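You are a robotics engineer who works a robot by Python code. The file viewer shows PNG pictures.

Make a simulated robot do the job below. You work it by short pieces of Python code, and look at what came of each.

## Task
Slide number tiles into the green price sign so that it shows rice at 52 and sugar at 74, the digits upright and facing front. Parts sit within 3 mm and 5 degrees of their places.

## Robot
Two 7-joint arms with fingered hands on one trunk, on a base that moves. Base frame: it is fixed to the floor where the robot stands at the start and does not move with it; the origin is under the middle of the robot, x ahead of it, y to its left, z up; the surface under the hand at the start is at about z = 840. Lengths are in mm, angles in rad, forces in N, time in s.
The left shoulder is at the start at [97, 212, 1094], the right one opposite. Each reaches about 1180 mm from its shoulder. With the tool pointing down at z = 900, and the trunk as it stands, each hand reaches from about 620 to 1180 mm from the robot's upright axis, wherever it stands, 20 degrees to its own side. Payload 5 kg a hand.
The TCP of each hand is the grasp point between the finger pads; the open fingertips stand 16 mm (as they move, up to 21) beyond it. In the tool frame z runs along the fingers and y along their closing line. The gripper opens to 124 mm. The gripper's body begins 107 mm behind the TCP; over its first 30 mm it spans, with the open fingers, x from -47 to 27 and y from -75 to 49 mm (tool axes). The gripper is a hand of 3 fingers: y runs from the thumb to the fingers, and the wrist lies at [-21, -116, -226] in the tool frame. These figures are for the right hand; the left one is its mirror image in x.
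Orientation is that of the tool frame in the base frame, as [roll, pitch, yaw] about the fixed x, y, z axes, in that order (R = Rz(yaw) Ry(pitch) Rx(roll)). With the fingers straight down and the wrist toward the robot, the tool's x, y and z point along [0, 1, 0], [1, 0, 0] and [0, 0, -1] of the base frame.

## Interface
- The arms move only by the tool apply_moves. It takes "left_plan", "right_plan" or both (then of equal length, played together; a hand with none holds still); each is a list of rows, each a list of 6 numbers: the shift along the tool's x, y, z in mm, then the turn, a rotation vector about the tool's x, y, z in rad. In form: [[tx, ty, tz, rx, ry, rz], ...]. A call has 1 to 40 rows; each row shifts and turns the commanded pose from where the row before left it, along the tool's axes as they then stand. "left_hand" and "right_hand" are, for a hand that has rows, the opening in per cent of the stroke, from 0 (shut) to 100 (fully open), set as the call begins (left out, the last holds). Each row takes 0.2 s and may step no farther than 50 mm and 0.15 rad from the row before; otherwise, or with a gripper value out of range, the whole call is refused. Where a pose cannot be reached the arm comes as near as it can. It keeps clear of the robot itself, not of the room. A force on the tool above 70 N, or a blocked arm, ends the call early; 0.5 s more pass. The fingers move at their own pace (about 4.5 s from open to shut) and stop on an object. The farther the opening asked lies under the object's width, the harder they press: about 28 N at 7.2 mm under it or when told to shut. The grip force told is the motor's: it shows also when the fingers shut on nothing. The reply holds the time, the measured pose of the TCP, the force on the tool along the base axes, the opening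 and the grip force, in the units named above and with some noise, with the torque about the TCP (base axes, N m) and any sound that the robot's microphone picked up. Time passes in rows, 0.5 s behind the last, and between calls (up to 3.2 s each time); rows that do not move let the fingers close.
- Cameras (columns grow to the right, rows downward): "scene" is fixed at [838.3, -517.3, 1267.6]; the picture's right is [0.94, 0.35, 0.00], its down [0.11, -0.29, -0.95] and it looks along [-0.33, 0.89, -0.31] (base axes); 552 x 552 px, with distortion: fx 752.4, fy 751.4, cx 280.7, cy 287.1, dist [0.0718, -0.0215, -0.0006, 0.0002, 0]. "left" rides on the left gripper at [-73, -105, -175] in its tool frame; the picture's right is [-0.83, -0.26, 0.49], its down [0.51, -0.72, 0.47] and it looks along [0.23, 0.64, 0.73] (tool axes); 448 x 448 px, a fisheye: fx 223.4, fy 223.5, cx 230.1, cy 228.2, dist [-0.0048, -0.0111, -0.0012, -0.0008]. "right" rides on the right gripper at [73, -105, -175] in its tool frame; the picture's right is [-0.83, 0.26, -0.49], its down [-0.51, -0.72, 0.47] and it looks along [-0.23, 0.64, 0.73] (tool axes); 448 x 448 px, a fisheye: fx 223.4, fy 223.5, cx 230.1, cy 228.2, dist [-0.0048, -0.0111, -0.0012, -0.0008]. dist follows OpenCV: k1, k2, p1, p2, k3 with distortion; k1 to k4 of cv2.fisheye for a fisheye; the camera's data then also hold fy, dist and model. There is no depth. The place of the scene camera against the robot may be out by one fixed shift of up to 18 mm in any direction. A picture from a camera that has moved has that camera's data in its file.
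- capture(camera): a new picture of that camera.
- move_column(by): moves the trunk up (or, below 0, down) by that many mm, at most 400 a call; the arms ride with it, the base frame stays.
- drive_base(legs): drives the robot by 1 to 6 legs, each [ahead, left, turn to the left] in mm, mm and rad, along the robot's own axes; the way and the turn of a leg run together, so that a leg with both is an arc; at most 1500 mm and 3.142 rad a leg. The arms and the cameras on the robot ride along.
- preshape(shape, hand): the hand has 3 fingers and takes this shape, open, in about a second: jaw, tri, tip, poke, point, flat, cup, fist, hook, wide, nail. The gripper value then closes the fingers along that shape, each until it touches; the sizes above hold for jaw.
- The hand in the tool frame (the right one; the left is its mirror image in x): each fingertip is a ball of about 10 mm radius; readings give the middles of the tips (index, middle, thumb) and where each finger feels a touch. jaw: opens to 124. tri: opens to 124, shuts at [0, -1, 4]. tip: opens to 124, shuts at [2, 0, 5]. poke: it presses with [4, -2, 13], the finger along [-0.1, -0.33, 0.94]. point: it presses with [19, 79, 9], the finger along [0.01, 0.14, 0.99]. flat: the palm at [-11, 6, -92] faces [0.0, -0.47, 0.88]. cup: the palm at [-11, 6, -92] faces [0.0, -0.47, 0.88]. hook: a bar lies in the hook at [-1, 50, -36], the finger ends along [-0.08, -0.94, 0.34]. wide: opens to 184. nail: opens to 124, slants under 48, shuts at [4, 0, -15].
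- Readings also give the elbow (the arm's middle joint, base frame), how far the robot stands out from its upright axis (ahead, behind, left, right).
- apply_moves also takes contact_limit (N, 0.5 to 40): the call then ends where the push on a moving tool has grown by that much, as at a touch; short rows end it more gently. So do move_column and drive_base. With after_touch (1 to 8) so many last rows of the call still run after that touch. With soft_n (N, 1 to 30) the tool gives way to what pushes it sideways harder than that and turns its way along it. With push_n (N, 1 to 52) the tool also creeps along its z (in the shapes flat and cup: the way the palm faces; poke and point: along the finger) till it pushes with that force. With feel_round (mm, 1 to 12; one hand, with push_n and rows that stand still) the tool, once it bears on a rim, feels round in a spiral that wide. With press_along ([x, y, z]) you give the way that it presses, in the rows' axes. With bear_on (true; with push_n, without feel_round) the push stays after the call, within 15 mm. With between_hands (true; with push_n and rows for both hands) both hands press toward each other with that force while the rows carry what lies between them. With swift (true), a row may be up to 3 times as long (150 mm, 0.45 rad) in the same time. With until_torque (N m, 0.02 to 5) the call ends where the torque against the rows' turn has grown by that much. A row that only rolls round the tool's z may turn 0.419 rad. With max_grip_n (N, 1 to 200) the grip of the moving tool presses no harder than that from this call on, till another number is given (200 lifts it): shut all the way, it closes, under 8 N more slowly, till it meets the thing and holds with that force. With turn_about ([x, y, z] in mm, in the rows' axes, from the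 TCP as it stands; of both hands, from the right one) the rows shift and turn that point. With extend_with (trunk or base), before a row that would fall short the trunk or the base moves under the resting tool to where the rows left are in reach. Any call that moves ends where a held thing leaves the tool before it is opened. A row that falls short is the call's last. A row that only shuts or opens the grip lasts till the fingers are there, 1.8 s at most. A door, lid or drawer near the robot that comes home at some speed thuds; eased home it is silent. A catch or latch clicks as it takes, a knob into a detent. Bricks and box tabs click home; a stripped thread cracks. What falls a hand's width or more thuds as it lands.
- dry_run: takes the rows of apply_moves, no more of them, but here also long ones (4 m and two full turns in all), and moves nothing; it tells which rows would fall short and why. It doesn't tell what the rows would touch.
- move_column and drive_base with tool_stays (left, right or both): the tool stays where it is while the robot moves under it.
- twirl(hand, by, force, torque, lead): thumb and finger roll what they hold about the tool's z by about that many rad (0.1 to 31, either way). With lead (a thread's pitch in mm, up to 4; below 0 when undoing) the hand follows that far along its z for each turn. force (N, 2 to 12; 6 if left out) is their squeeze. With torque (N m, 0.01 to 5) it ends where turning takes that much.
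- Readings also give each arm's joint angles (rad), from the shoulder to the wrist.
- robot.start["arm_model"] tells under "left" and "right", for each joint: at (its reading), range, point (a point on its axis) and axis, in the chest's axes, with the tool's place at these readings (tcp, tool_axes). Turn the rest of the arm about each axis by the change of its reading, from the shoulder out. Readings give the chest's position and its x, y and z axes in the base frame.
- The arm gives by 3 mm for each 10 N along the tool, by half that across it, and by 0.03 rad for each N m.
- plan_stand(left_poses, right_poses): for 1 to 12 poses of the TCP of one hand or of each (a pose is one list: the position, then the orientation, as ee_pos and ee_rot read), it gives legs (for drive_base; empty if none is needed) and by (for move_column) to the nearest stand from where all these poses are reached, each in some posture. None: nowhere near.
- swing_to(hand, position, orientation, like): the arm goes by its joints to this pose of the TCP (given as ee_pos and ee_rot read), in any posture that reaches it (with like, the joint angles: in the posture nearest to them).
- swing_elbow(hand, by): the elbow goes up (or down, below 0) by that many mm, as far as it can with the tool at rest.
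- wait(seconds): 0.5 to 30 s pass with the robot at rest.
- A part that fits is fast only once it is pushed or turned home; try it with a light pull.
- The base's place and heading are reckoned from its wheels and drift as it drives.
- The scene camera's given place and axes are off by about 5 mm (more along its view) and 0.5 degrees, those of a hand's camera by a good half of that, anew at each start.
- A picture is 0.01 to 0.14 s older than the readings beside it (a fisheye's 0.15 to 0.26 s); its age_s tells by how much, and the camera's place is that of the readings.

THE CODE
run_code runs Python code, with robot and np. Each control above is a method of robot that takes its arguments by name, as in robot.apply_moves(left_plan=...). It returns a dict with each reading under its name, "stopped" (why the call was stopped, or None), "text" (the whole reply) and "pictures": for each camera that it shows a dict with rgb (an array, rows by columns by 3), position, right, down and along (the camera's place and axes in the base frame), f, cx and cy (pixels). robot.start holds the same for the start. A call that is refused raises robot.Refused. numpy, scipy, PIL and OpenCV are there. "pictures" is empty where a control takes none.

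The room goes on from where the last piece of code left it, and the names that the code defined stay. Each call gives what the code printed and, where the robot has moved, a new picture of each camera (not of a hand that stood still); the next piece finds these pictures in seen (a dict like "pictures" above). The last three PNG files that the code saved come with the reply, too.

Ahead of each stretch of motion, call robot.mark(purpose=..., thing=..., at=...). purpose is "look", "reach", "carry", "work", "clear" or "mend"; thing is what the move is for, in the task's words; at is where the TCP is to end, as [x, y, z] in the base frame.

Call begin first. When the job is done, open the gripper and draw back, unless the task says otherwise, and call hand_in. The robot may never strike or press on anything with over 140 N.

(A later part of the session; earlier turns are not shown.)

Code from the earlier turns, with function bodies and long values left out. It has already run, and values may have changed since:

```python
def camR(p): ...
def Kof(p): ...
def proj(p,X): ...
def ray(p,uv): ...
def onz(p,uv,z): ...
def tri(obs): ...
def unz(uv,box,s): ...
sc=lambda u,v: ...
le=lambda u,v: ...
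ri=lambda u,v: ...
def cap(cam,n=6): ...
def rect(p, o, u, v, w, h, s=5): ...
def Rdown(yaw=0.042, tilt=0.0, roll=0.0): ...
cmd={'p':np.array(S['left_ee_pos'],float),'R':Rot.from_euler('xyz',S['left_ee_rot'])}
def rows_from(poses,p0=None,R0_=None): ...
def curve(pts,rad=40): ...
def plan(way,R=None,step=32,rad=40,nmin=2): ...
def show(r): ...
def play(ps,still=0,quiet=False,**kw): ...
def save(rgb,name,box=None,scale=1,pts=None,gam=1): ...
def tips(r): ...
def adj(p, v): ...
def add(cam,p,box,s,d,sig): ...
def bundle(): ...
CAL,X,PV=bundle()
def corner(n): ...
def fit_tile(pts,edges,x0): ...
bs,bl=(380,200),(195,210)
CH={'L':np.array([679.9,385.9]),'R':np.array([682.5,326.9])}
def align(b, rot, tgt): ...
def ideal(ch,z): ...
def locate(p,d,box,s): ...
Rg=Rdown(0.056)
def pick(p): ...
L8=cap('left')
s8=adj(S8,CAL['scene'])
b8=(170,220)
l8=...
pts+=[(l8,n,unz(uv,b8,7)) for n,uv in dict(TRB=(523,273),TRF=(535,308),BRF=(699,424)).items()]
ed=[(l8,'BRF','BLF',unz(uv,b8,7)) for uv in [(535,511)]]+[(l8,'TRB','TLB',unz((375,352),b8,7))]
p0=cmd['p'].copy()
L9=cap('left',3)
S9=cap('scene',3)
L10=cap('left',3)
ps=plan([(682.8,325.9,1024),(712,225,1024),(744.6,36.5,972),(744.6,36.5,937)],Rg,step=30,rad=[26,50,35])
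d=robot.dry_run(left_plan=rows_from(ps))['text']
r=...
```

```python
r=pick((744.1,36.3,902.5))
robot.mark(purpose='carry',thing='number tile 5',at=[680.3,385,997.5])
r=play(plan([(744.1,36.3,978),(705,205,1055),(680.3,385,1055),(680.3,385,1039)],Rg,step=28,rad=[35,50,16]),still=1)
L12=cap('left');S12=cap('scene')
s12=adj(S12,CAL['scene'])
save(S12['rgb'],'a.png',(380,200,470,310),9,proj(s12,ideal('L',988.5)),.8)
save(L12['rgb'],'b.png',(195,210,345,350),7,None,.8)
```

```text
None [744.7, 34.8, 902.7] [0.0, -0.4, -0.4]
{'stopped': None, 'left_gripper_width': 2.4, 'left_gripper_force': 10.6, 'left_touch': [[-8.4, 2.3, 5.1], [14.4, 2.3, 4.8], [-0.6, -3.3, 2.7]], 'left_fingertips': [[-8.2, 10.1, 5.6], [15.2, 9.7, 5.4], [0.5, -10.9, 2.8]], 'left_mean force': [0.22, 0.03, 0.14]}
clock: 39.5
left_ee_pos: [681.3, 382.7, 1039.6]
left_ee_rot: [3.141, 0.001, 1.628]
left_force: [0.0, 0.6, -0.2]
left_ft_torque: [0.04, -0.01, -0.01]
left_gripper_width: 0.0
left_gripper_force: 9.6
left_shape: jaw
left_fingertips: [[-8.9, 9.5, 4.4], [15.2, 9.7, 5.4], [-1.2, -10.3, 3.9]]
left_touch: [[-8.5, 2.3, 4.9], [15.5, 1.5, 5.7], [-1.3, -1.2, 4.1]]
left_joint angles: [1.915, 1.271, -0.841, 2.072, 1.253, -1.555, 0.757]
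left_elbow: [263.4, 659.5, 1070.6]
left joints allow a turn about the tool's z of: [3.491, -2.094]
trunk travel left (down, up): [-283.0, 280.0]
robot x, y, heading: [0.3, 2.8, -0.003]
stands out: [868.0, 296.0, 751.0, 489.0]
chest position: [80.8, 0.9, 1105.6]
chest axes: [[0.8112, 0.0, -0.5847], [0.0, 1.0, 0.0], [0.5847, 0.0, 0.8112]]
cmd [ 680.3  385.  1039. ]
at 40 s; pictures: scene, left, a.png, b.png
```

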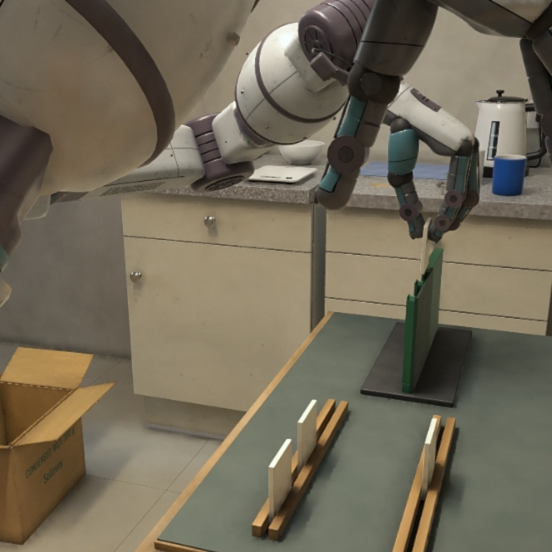

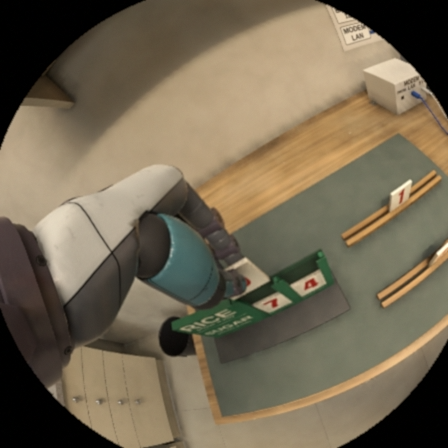

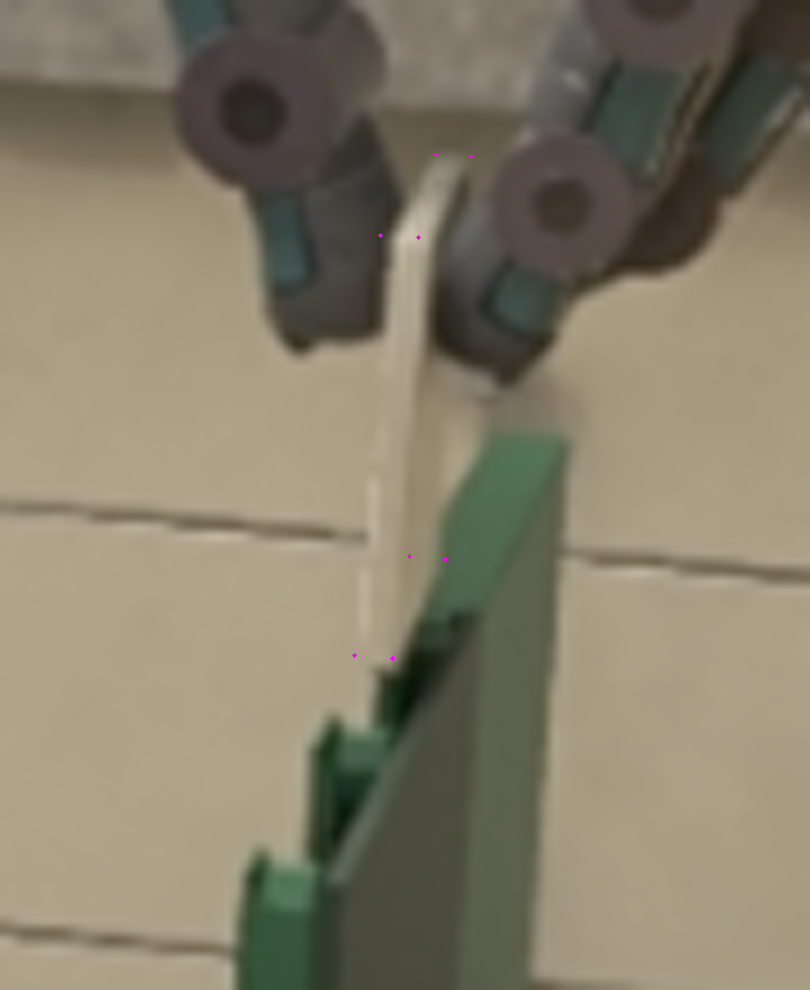

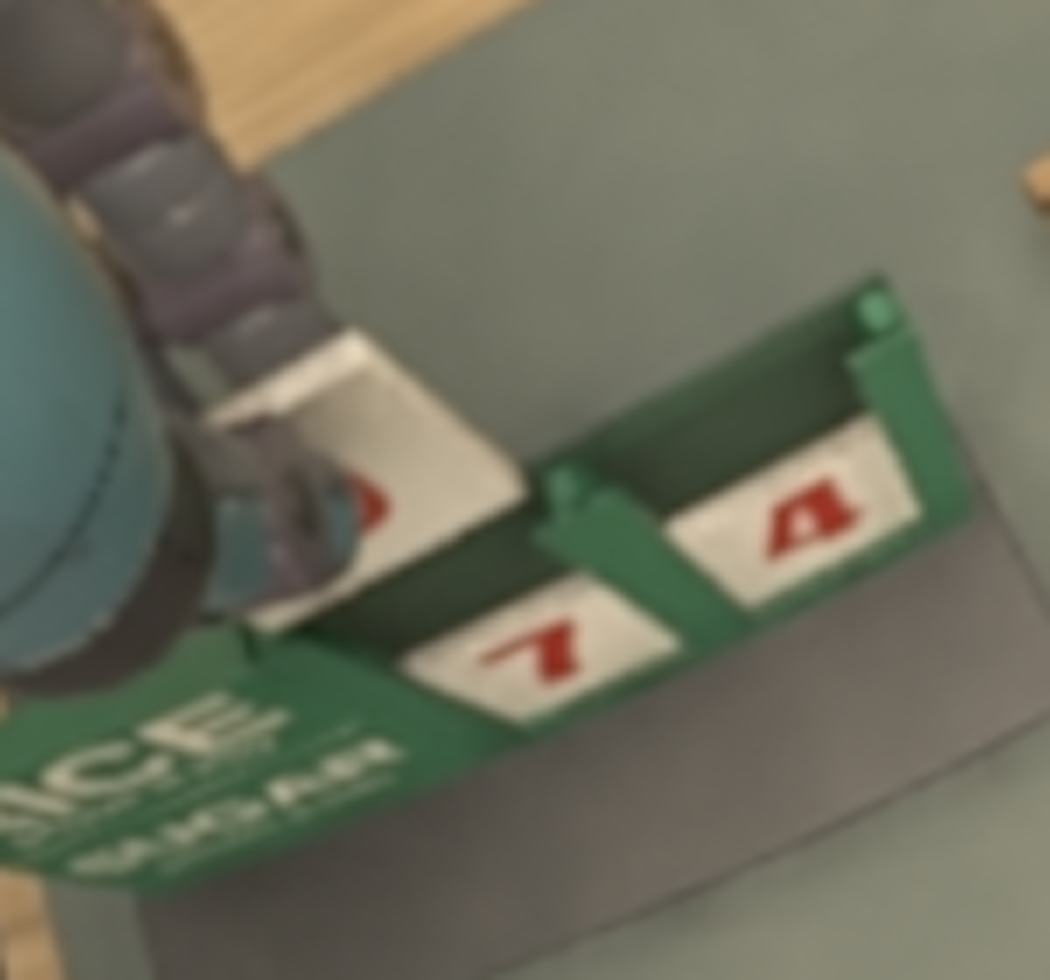

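```python
l12=locate(L12,dict(dR=(876,313),dM=(565,486),mlL=(533,539),mlR=(620,487),rlL=(848,360),rlR=(908,328),bwR=(880,270),llR=(308,643)),bl,7)
pts=[(s12,n,unz(uv,bs,9)) for n,uv in dict(TRF=(396,240),TRB=(432,243),BRB=(399,668),BLB=(441,562),TLB=(468,160)).items()]
pts+=[(l12,n,unz(uv,bl,7)) for n,uv in dict(TRB=(353,327),TRF=(368,362),BRF=(529,492),BLF=(266,633)).items()]
ed=[(l12,'TRB','TLB',unz((208,412),bl,7))]
tx,cs=fit_tile(pts,ed,[680,386,988])
```

```text
cam [-0.1  1.2 -0.2] [0.13, 0.02, -0.1] 0.63
bottom centre [679.8 385.7 987.9] rot deg [0.2 1.  2.2] rms 0.7
at 40 s; pictures: none, as the robot has not moved
```

```python
p,R=align(tx[:3],np.radians([0,1.0,2.2]),[*CH['L'],982.5]);print(p)
ps=plan([p],R,step=5)+[(np.r_[p[:2],z],R) for z in np.linspace(p[2],998,9)[1:]]
r=play(ps,contact_limit=3.5)
L13=cap('left',3);S13=cap('scene',3)
save(S13['rgb'],'a.png',(380,200,470,310),9,None,.8)
save(L13['rgb'],'b.png',(195,210,345,350),7,None,.8)
```

```text
[ 679.5  385.1 1033.6]
clock: 41.9
left_ee_pos: [679.9, 384.6, 996.9]
left_ee_rot: [3.125, 0.002, 1.589]
left_force: [-0.3, 0.6, 0.1]
left_ft_torque: [-0.01, 0.01, -0.02]
left_gripper_width: 0.0
left_gripper_force: 9.8
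left_shape: jaw
left_fingertips: [[-8.9, 9.5, 4.4], [15.2, 9.7, 5.4], [-1.2, -10.3, 3.9]]
left_touch: [[-8.8, 2.8, 5.0], [15.2, 2.3, 4.9], [-0.8, -2.4, 4.3]]
left_joint angles: [1.826, 1.321, -0.852, 2.11, 1.225, -1.438, 0.744]
left_elbow: [241.8, 668.8, 1062.2]
left joints allow a turn about the tool's z of: [3.665, -2.269]
trunk travel left (down, up): [-283.0, 280.0]
robot x, y, heading: [0.3, 2.8, -0.003]
stands out: [868.0, 296.0, 757.0, 489.0]
chest position: [80.9, 1.0, 1105.6]
chest axes: [[0.8112, 0.0, -0.5848], [0.0, 1.0, -0.0001], [0.5848, 0.0001, 0.8112]]
cmd [679.5 385.1 998. ]
at 42 s; pictures: scene, left, a.png, b.png
```

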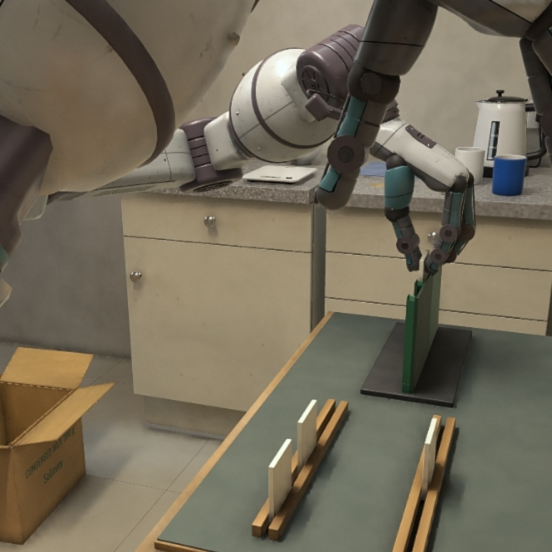

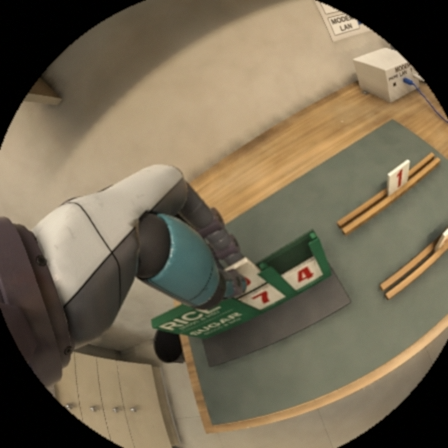

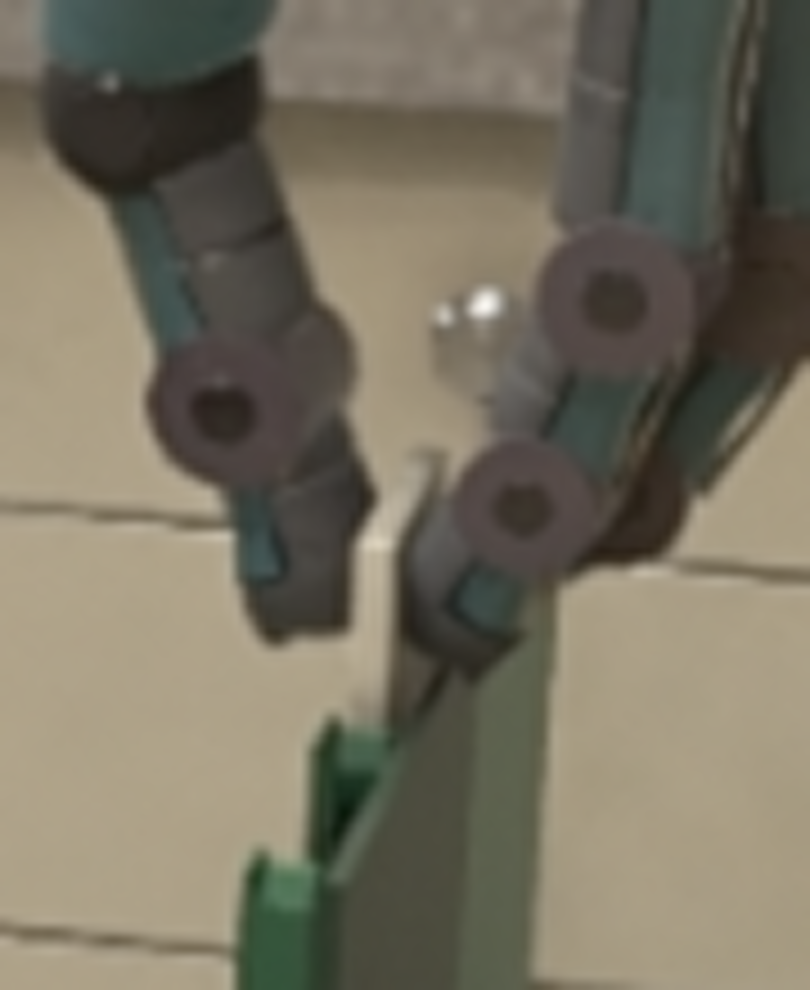

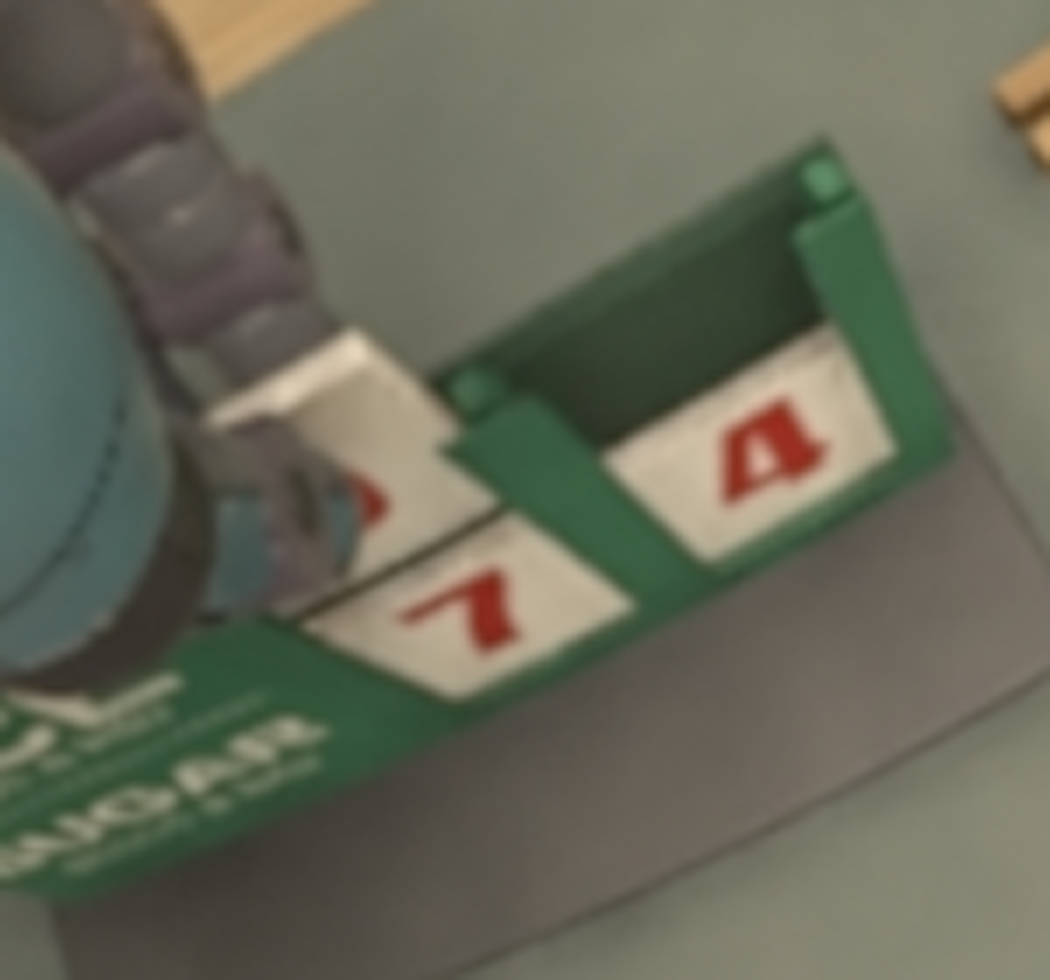

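```python
robot.mark(purpose='clear',thing='number tile 5',at=cmd['p'].tolist())
r=play([],still=2,left_hand=25,quiet=True);print(r['stopped'],r['left_gripper_width'],r.get('sound'))
L14=cap('left',3)
save(L14['rgb'],'a.png',(140,210,360,380),5,None,.8)
Rg=Rdown(0.046)
ps=plan([(679.5,385.1,1028),(660,225,1028),(624.2,31.4,972),(624.2,31.4,937)],Rg,step=30,rad=[26,50,35])
d=robot.dry_run(left_plan=rows_from(ps+[((624.2,31.4,902.5),Rg)]))['text'];print(d)
if r['left_gripper_width']>15 and 'every row is in reach' in d:
    robot.mark(purpose='reach',thing='number tile 2',at=[624.2,31.4,902.5])
    r=play(ps)
    L15=cap('left',3);S15=cap('scene',3)
    save(S15['rgb'],'b.png',(230,235,460,520),4,proj(adj(S15,CAL['scene']),tips(r)),.8)
    save(L15['rgb'],'c.png',(180,180,400,380),5,proj(adj(L15,CAL['left']),[X[t+e] for t in '21' for e in 'LR']),.9)
```

```text
None 27.4 None
every row is in reach
left fingertips at the last pose, as now bent (base frame): [[650.0, 23.0, 898.0], [649.0, 47.0, 898.0], [599.0, 29.0, 899.0]]
clock: 47.9
left_ee_pos: [624.9, 31.7, 936.9]
left_ee_rot: [-3.14, -0.004, 1.611]
left_force: [0.2, -0.8, 1.3]
left_ft_torque: [-0.04, -0.01, 0.01]
left_gripper_width: 27.4
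left_gripper_force: 0.1
left_shape: jaw
left_fingertips: [[-7.7, 24.2, 5.0], [16.5, 25.4, 5.0], [0.4, -26.4, 3.7]]
left_joint angles: [2.143, 0.675, -1.346, 2.288, 1.012, -1.761, 1.534]
left_elbow: [494.4, 482.0, 1084.1]
left joints allow a turn about the tool's z of: [3.491, -1.745]
trunk travel left (down, up): [-283.0, 280.0]
robot x, y, heading: [0.3, 2.8, -0.003]
stands out: [868.0, 296.0, 566.0, 490.0]
chest position: [80.8, 0.3, 1107.2]
chest axes: [[0.8123, 0.0, -0.5833], [0.0, 1.0, -0.0001], [0.5833, 0.0001, 0.8123]]
cmd [624.2  31.4 937. ]
at 48 s; pictures: scene, left, a.png, b.png, c.png
```

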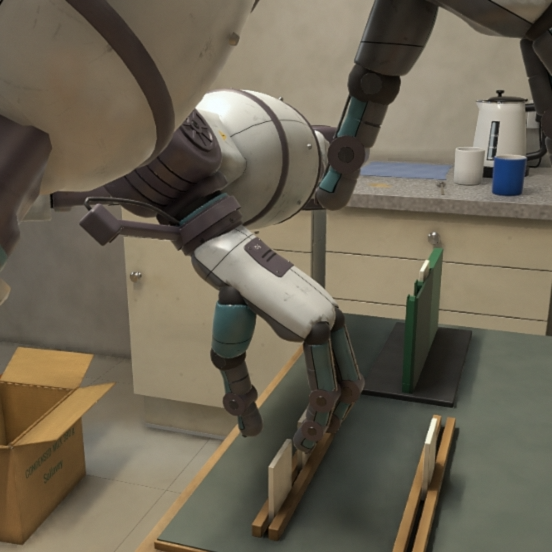

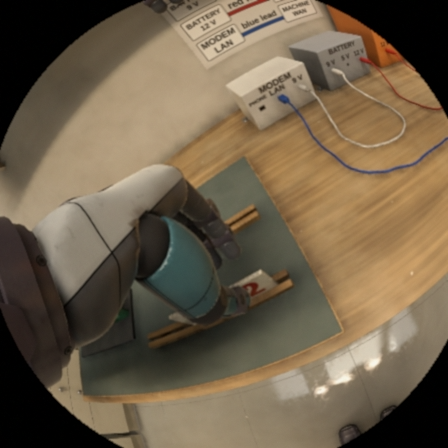

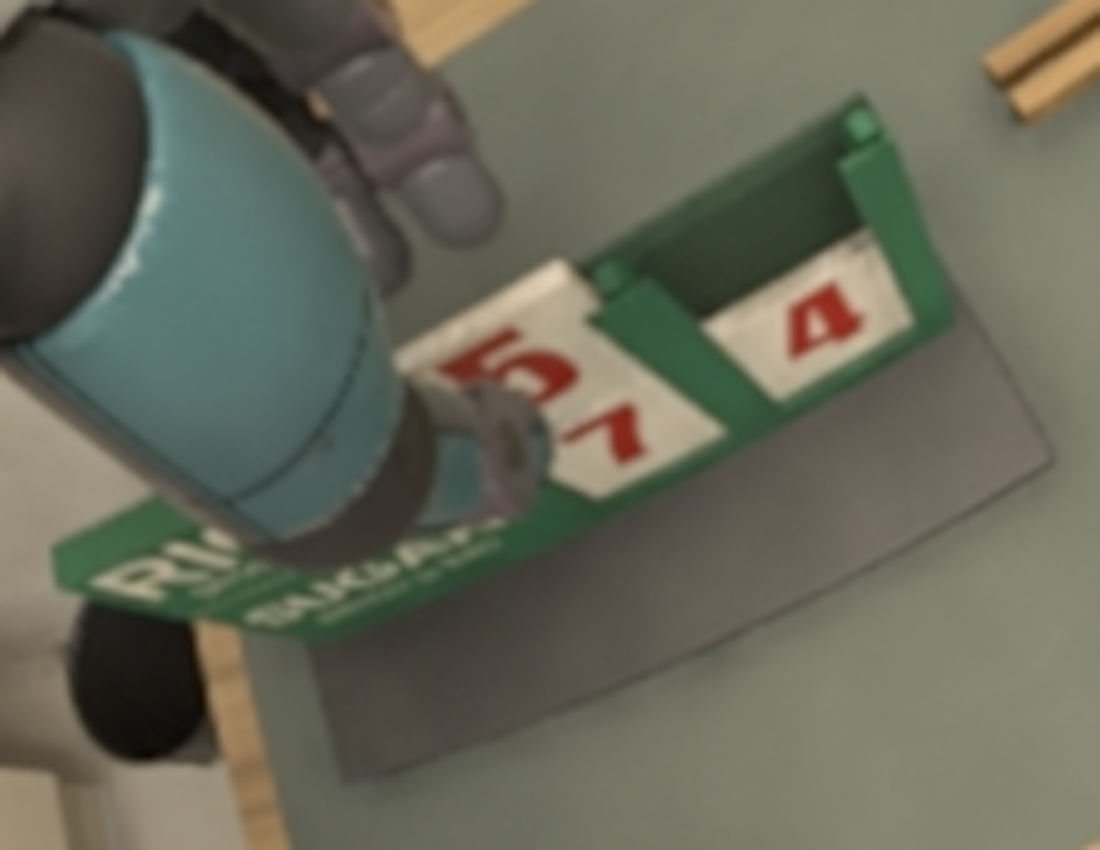

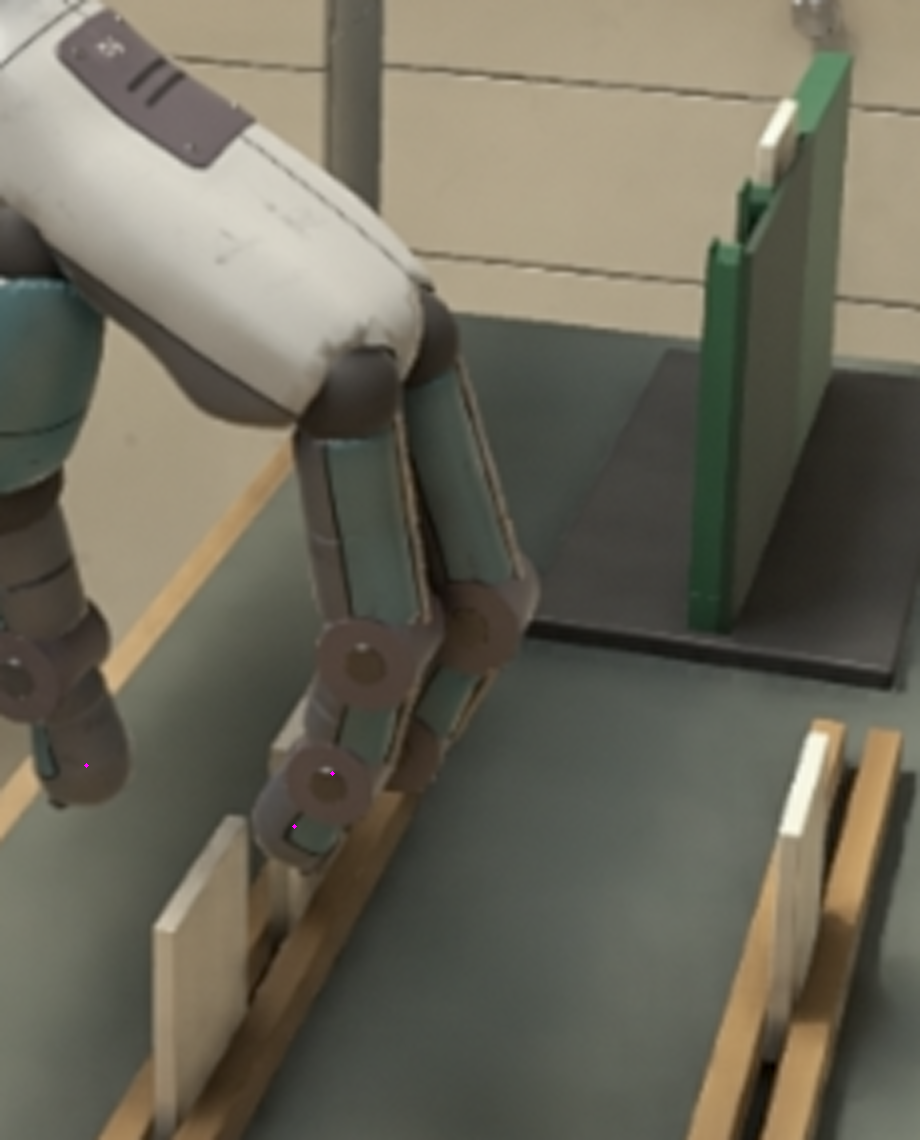

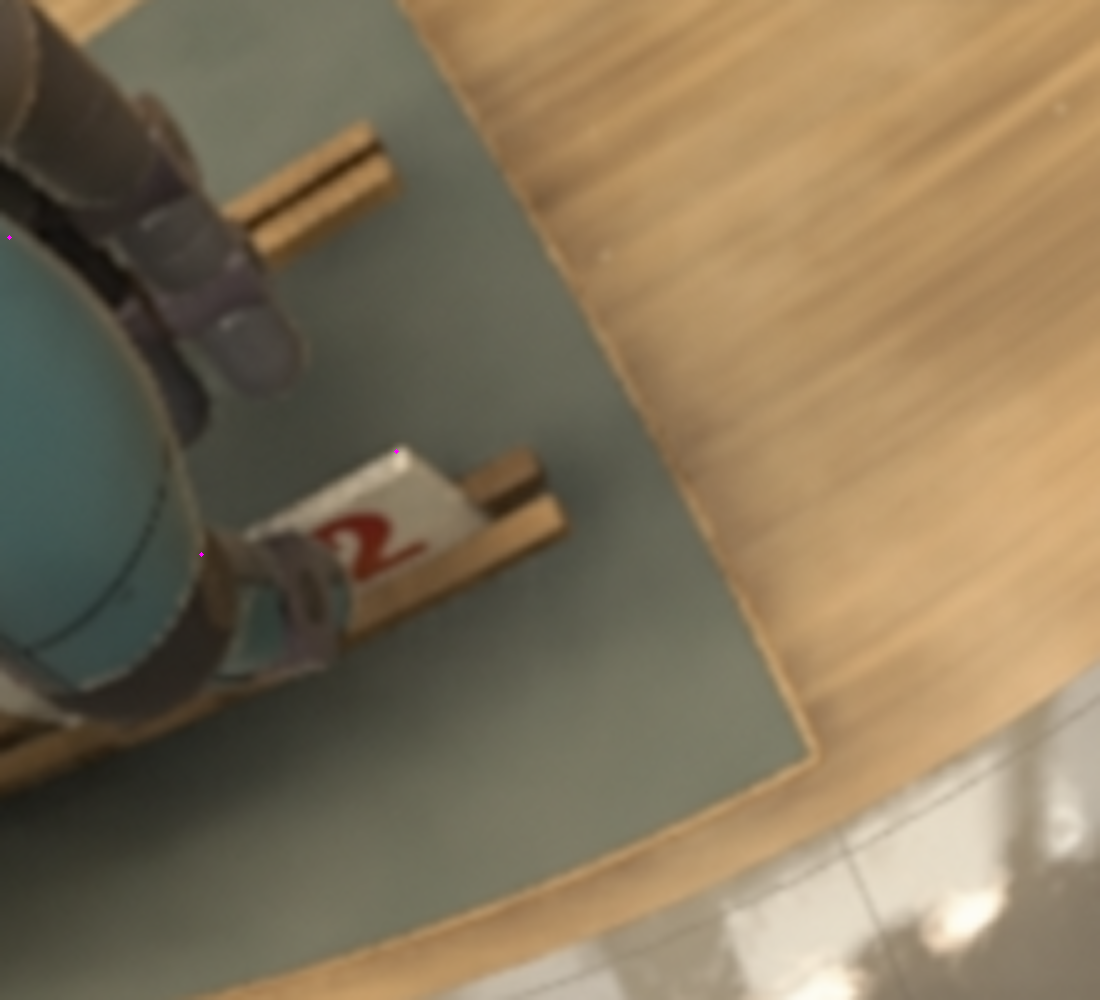

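```python
r=pick((623.9,31.4,902.5))
robot.mark(purpose='carry',thing='number tile 2',at=[682.6,326,998])
r=play(plan([(623.9,31.4,978),(655,190,1055),(682.6,326,1055),(682.6,326,1039)],Rg,step=28,rad=[35,50,16]),still=1)
L16=cap('left');S16=cap('scene')
s16=adj(S16,CAL['scene'])
save(S16['rgb'],'a.png',(380,200,470,310),9,proj(s16,ideal('R',988.5)),.8)
save(L16['rgb'],'b.png',(170,220,320,360),7,None,.8)
```

```text
None [624.9, 31.1, 902.0] [0.0, -1.3, -0.2]
{'stopped': None, 'left_gripper_width': 2.8, 'left_gripper_force': 9.8, 'left_touch': [[-9.4, 0.2, 5.0], [14.6, 0.6, 5.1], [-0.2, -3.4, 2.8]], 'left_fingertips': [[-8.9, 9.3, 4.1], [15.4, 9.5, 4.6], [-0.2, -12.1, 2.6]], 'left_mean force': [0.18, -0.05, 0.07]}
clock: 55.2
left_ee_pos: [685.2, 325.6, 1038.8]
left_ee_rot: [3.141, -0.003, 1.619]
left_force: [-1.5, 0.2, 0.1]
left_ft_torque: [0.01, -0.01, -0.02]
left_gripper_width: 1.7
left_gripper_force: 10.1
left_shape: jaw
left_fingertips: [[-8.0, 9.6, 5.0], [14.9, 7.7, 4.6], [-1.1, -11.9, 3.0]]
left_touch: [[-7.9, 2.1, 4.5], [15.0, -0.2, 3.8], [0.8, -3.0, 3.5]]
left_joint angles: [2.157, 1.216, -1.127, 2.112, 1.257, -1.534, 0.89]
left_elbow: [292.6, 648.8, 1102.4]
left joints allow a turn about the tool's z of: [3.665, -2.269]
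trunk travel left (down, up): [-283.0, 280.0]
robot x, y, heading: [0.3, 2.8, -0.003]
stands out: [868.0, 296.0, 737.0, 490.0]
chest position: [80.5, 0.4, 1106.2]
chest axes: [[0.812, 0.0, -0.5837], [0.0, 1.0, 0.0], [0.5837, 0.0, 0.812]]
cmd [ 682.6  326.  1039. ]
at 55 s; pictures: scene, left, a.png, b.png
```

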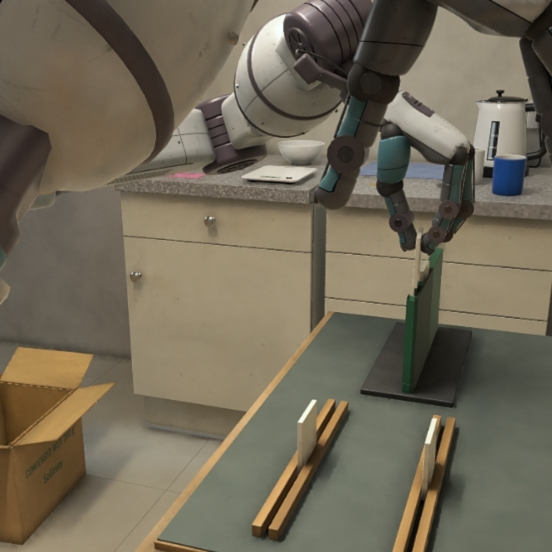

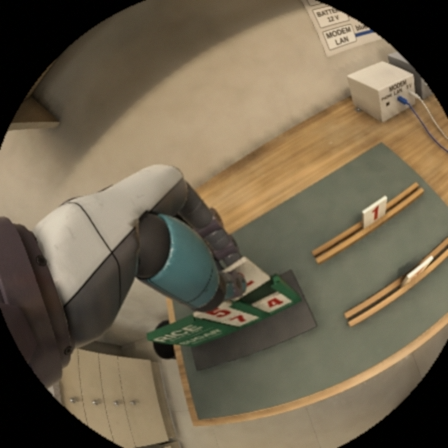

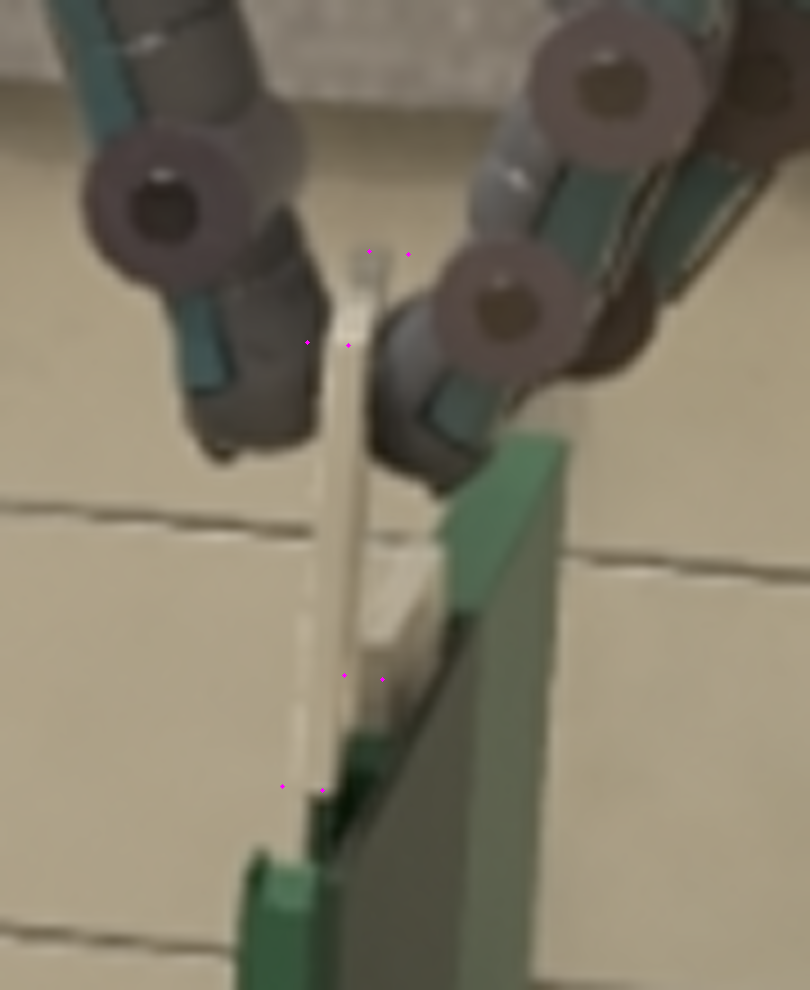

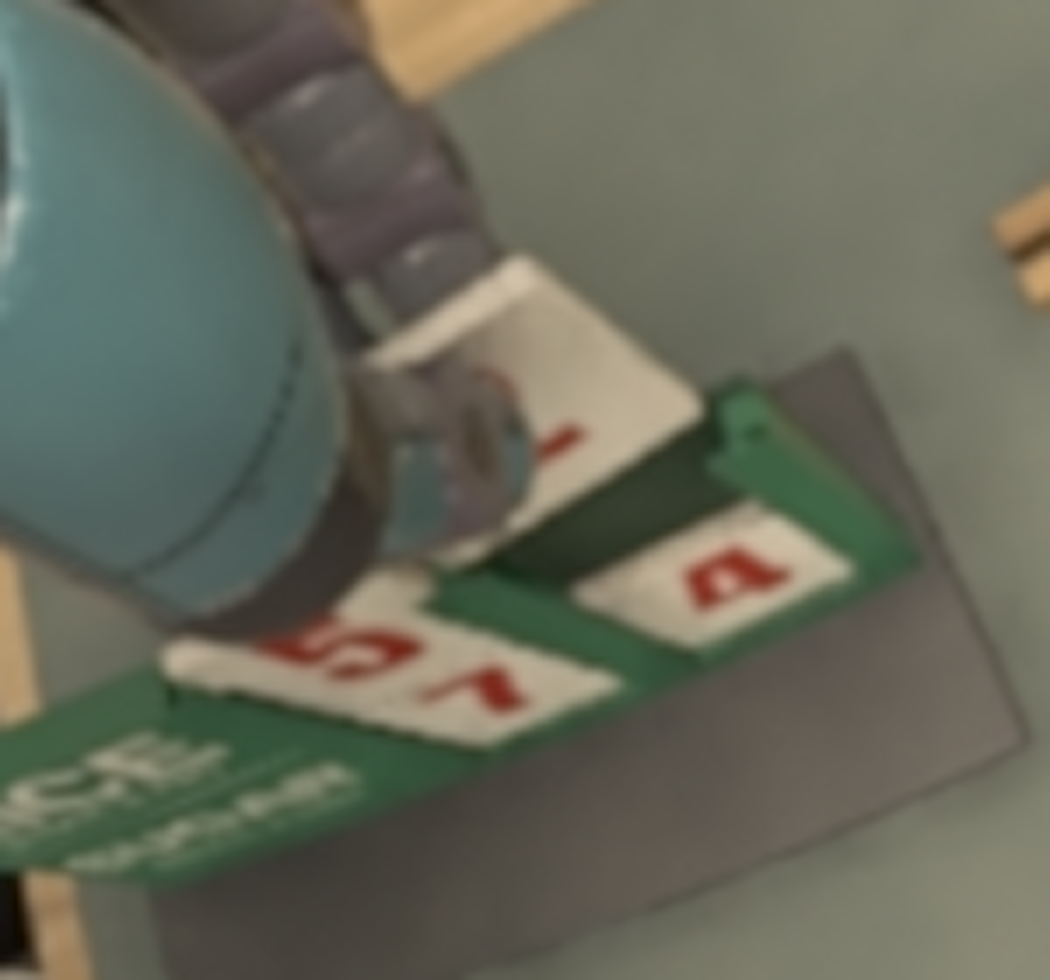

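```python
l16=locate(L16,dict(dR=(741,414),rlL=(704,466),bwR=(745,374),baseFR=(1030,740),baseBR=(848,344),mlR=(490,570)),b8,7)
pts=[(s16,n,unz(uv,bs,9)) for n,uv in dict(TRF=(330,342),TRB=(369,345),BRB=(335,794),TLB=(391,248),TLF=(353,246)).items()]
pts+=[(l16,n,unz(uv,b8,7)) for n,uv in dict(TRB=(522,250),TRF=(538,283),BRF=(706,406),BLF=(458,573)).items()]
ed=[(l16,'TRB','TLB',unz((368,354),b8,7)),(l16,'BRF','BLF',unz((520,530),b8,7))]
tx,cs=fit_tile(pts,ed,[682,327,988])
p,R=align(tx[:3],[0,tx[4],tx[5]],[*CH['R'],982.5]);print(p)
if np.linalg.norm(p[:2]-cmd['p'][:2])<4 and 1031<p[2]<1036:
    r=play(plan([p],R,step=5,nmin=3),quiet=True);print(r['left_force'],r['left_touch'])
    L17=cap('left');S17=cap('scene')
    s17=adj(S17,CAL['scene'])
    save(S17['rgb'],'a.png',(380,200,470,310),9,proj(s17,ideal('R',982.5)),.8)
    save(L17['rgb'],'b.png',(170,220,320,360),7,None,.8)
```

```text
cam [0.9 2.2 1.2] [-0.01, -0.03, 0.1] 0.74
bottom centre [681.3 325.8 988.7] rot deg [-0.9  1.5  6.1] rms 1.02
[ 682.5  327.  1032.8]
[0.2, -0.2, 0.6] [[-7.5, 2.2, 5.0], [15.5, 0.1, 4.0], [-0.5, -3.3, 2.8]]
at 56 s; pictures: scene, left, a.png, b.png
```

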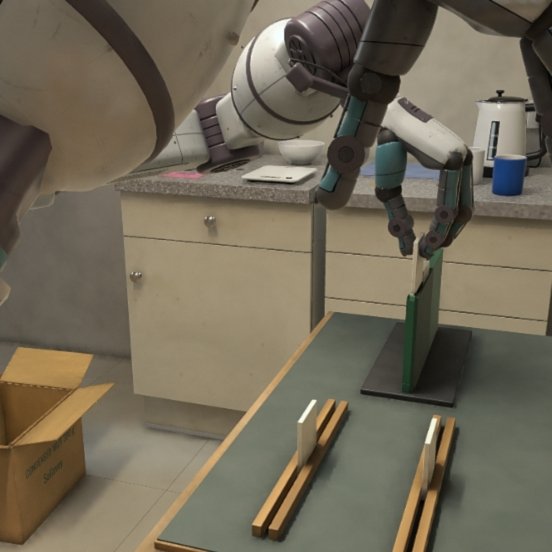

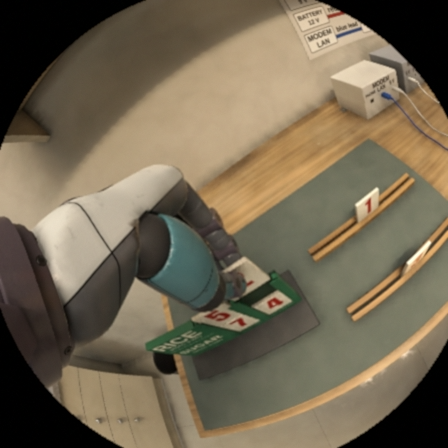

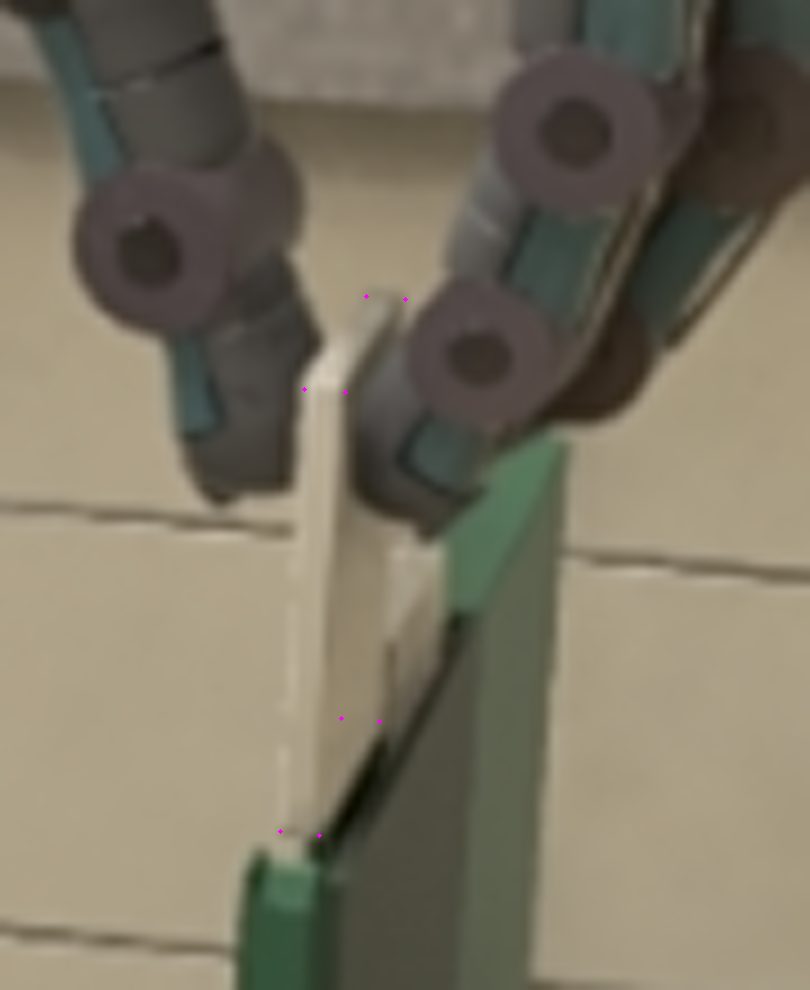

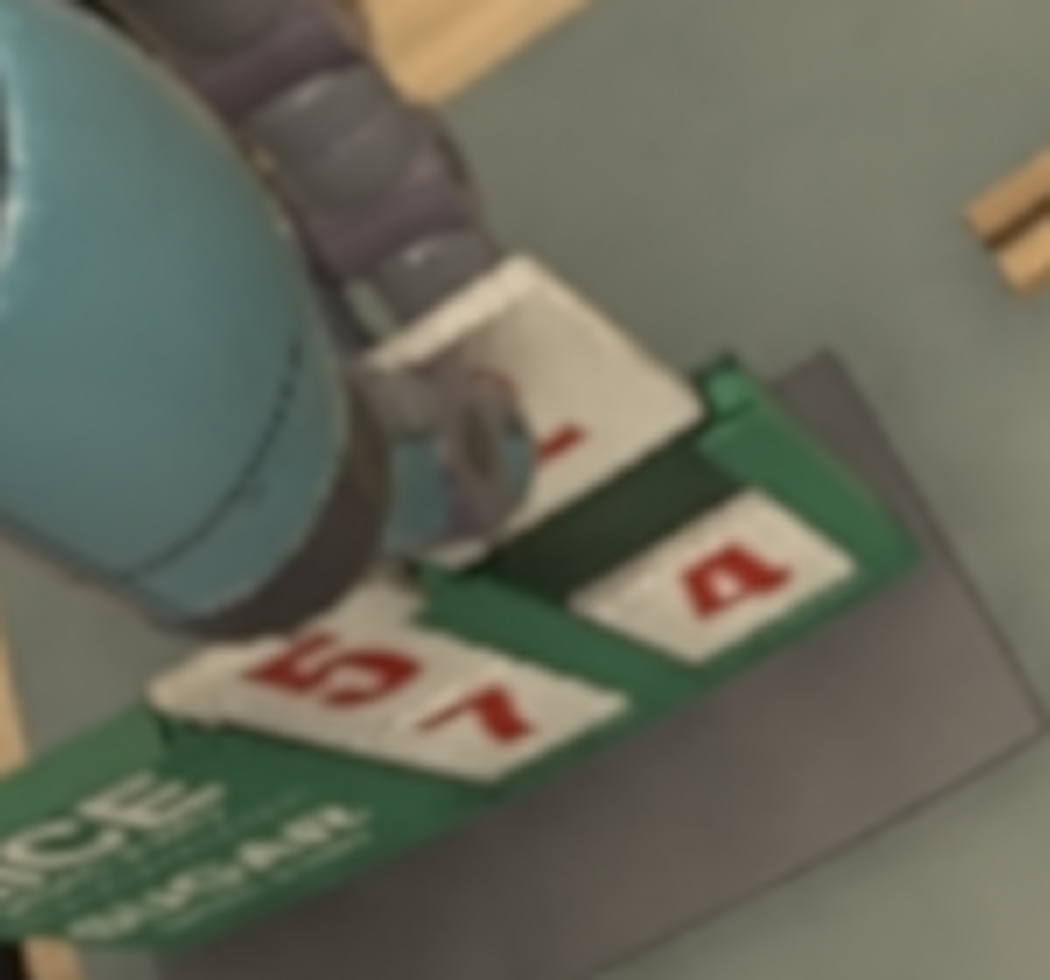

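```python
l17=locate(L17,dict(dR=(728,390),rlL=(692,443),bwR=(730,349),baseFR=(1048,727),baseBR=(826,346),mlR=(478,575)),b8,7)
pts=[(s17,n,unz(uv,bs,9)) for n,uv in dict(TRF=(302,388),TRB=(343,391),BRB=(319,838),TLB=(404,295),BLB=(383,730)).items()]
pts+=[(l17,n,unz(uv,b8,7)) for n,uv in dict(TRB=(522,250),TRF=(538,283),BRF=(706,406),BLF=(458,573)).items()]
ed=[(l17,'TRB','TLB',unz((368,354),b8,7)),(l17,'BRF','BLF',unz((520,530),b8,7))]
tx,cs=fit_tile(pts,ed,[682,327,982])
dxy=CH['R']-tx[:2];print(dxy)
assert np.linalg.norm(dxy)<2.5
q=cmd['p'][:2]+dxy*[1,.8]
ps=[(np.r_[q,z],cmd['R']) for z in (1031,1027,1022,1017,1012,1007,1002,998.5)]
r=play(ps,contact_limit=3.5)
L18=cap('left',3);S18=cap('scene',3)
save(S18['rgb'],'a.png',(380,200,470,310),9,None,.8)
save(L18['rgb'],'b.png',(170,220,320,360),7,None,.8)
```

```text
cam [ 1.6  0.  -1.6] [-0.26, 0.03, 0.33] 1.13
bottom centre [682.3 326.7 981.8] rot deg [-1.3 -0.4 -0. ] rms 1.05
[0.2 0.2]
clock: 58.1
left_ee_pos: [682.9, 327.0, 997.8]
left_ee_rot: [3.116, -0.002, 1.511]
left_force: [0.5, 0.1, -0.1]
left_ft_torque: [-0.01, 0.0, 0.0]
left_gripper_width: 1.7
left_gripper_force: 9.8
left_shape: jaw
left_fingertips: [[-8.0, 9.6, 5.0], [14.9, 7.7, 4.6], [-1.1, -11.9, 3.0]]
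left_touch: [[-8.8, 2.2, 4.7], [13.7, 0.3, 3.4], [0.4, -3.5, 3.8]]
left_joint angles: [2.096, 1.274, -1.157, 2.147, 1.237, -1.386, 0.801]
left_elbow: [270.1, 660.9, 1091.8]
left joints allow a turn about the tool's z of: [3.665, -2.269]
trunk travel left (down, up): [-283.0, 280.0]
robot x, y, heading: [0.3, 2.8, -0.003]
stands out: [868.0, 296.0, 747.0, 490.0]
chest position: [80.5, 0.4, 1105.9]
chest axes: [[0.8118, 0.0, -0.5839], [0.0, 1.0, 0.0], [0.5839, 0.0, 0.8118]]
cmd [682.7 327.1 998.5]
at 58 s; pictures: scene, left, a.png, b.png
```

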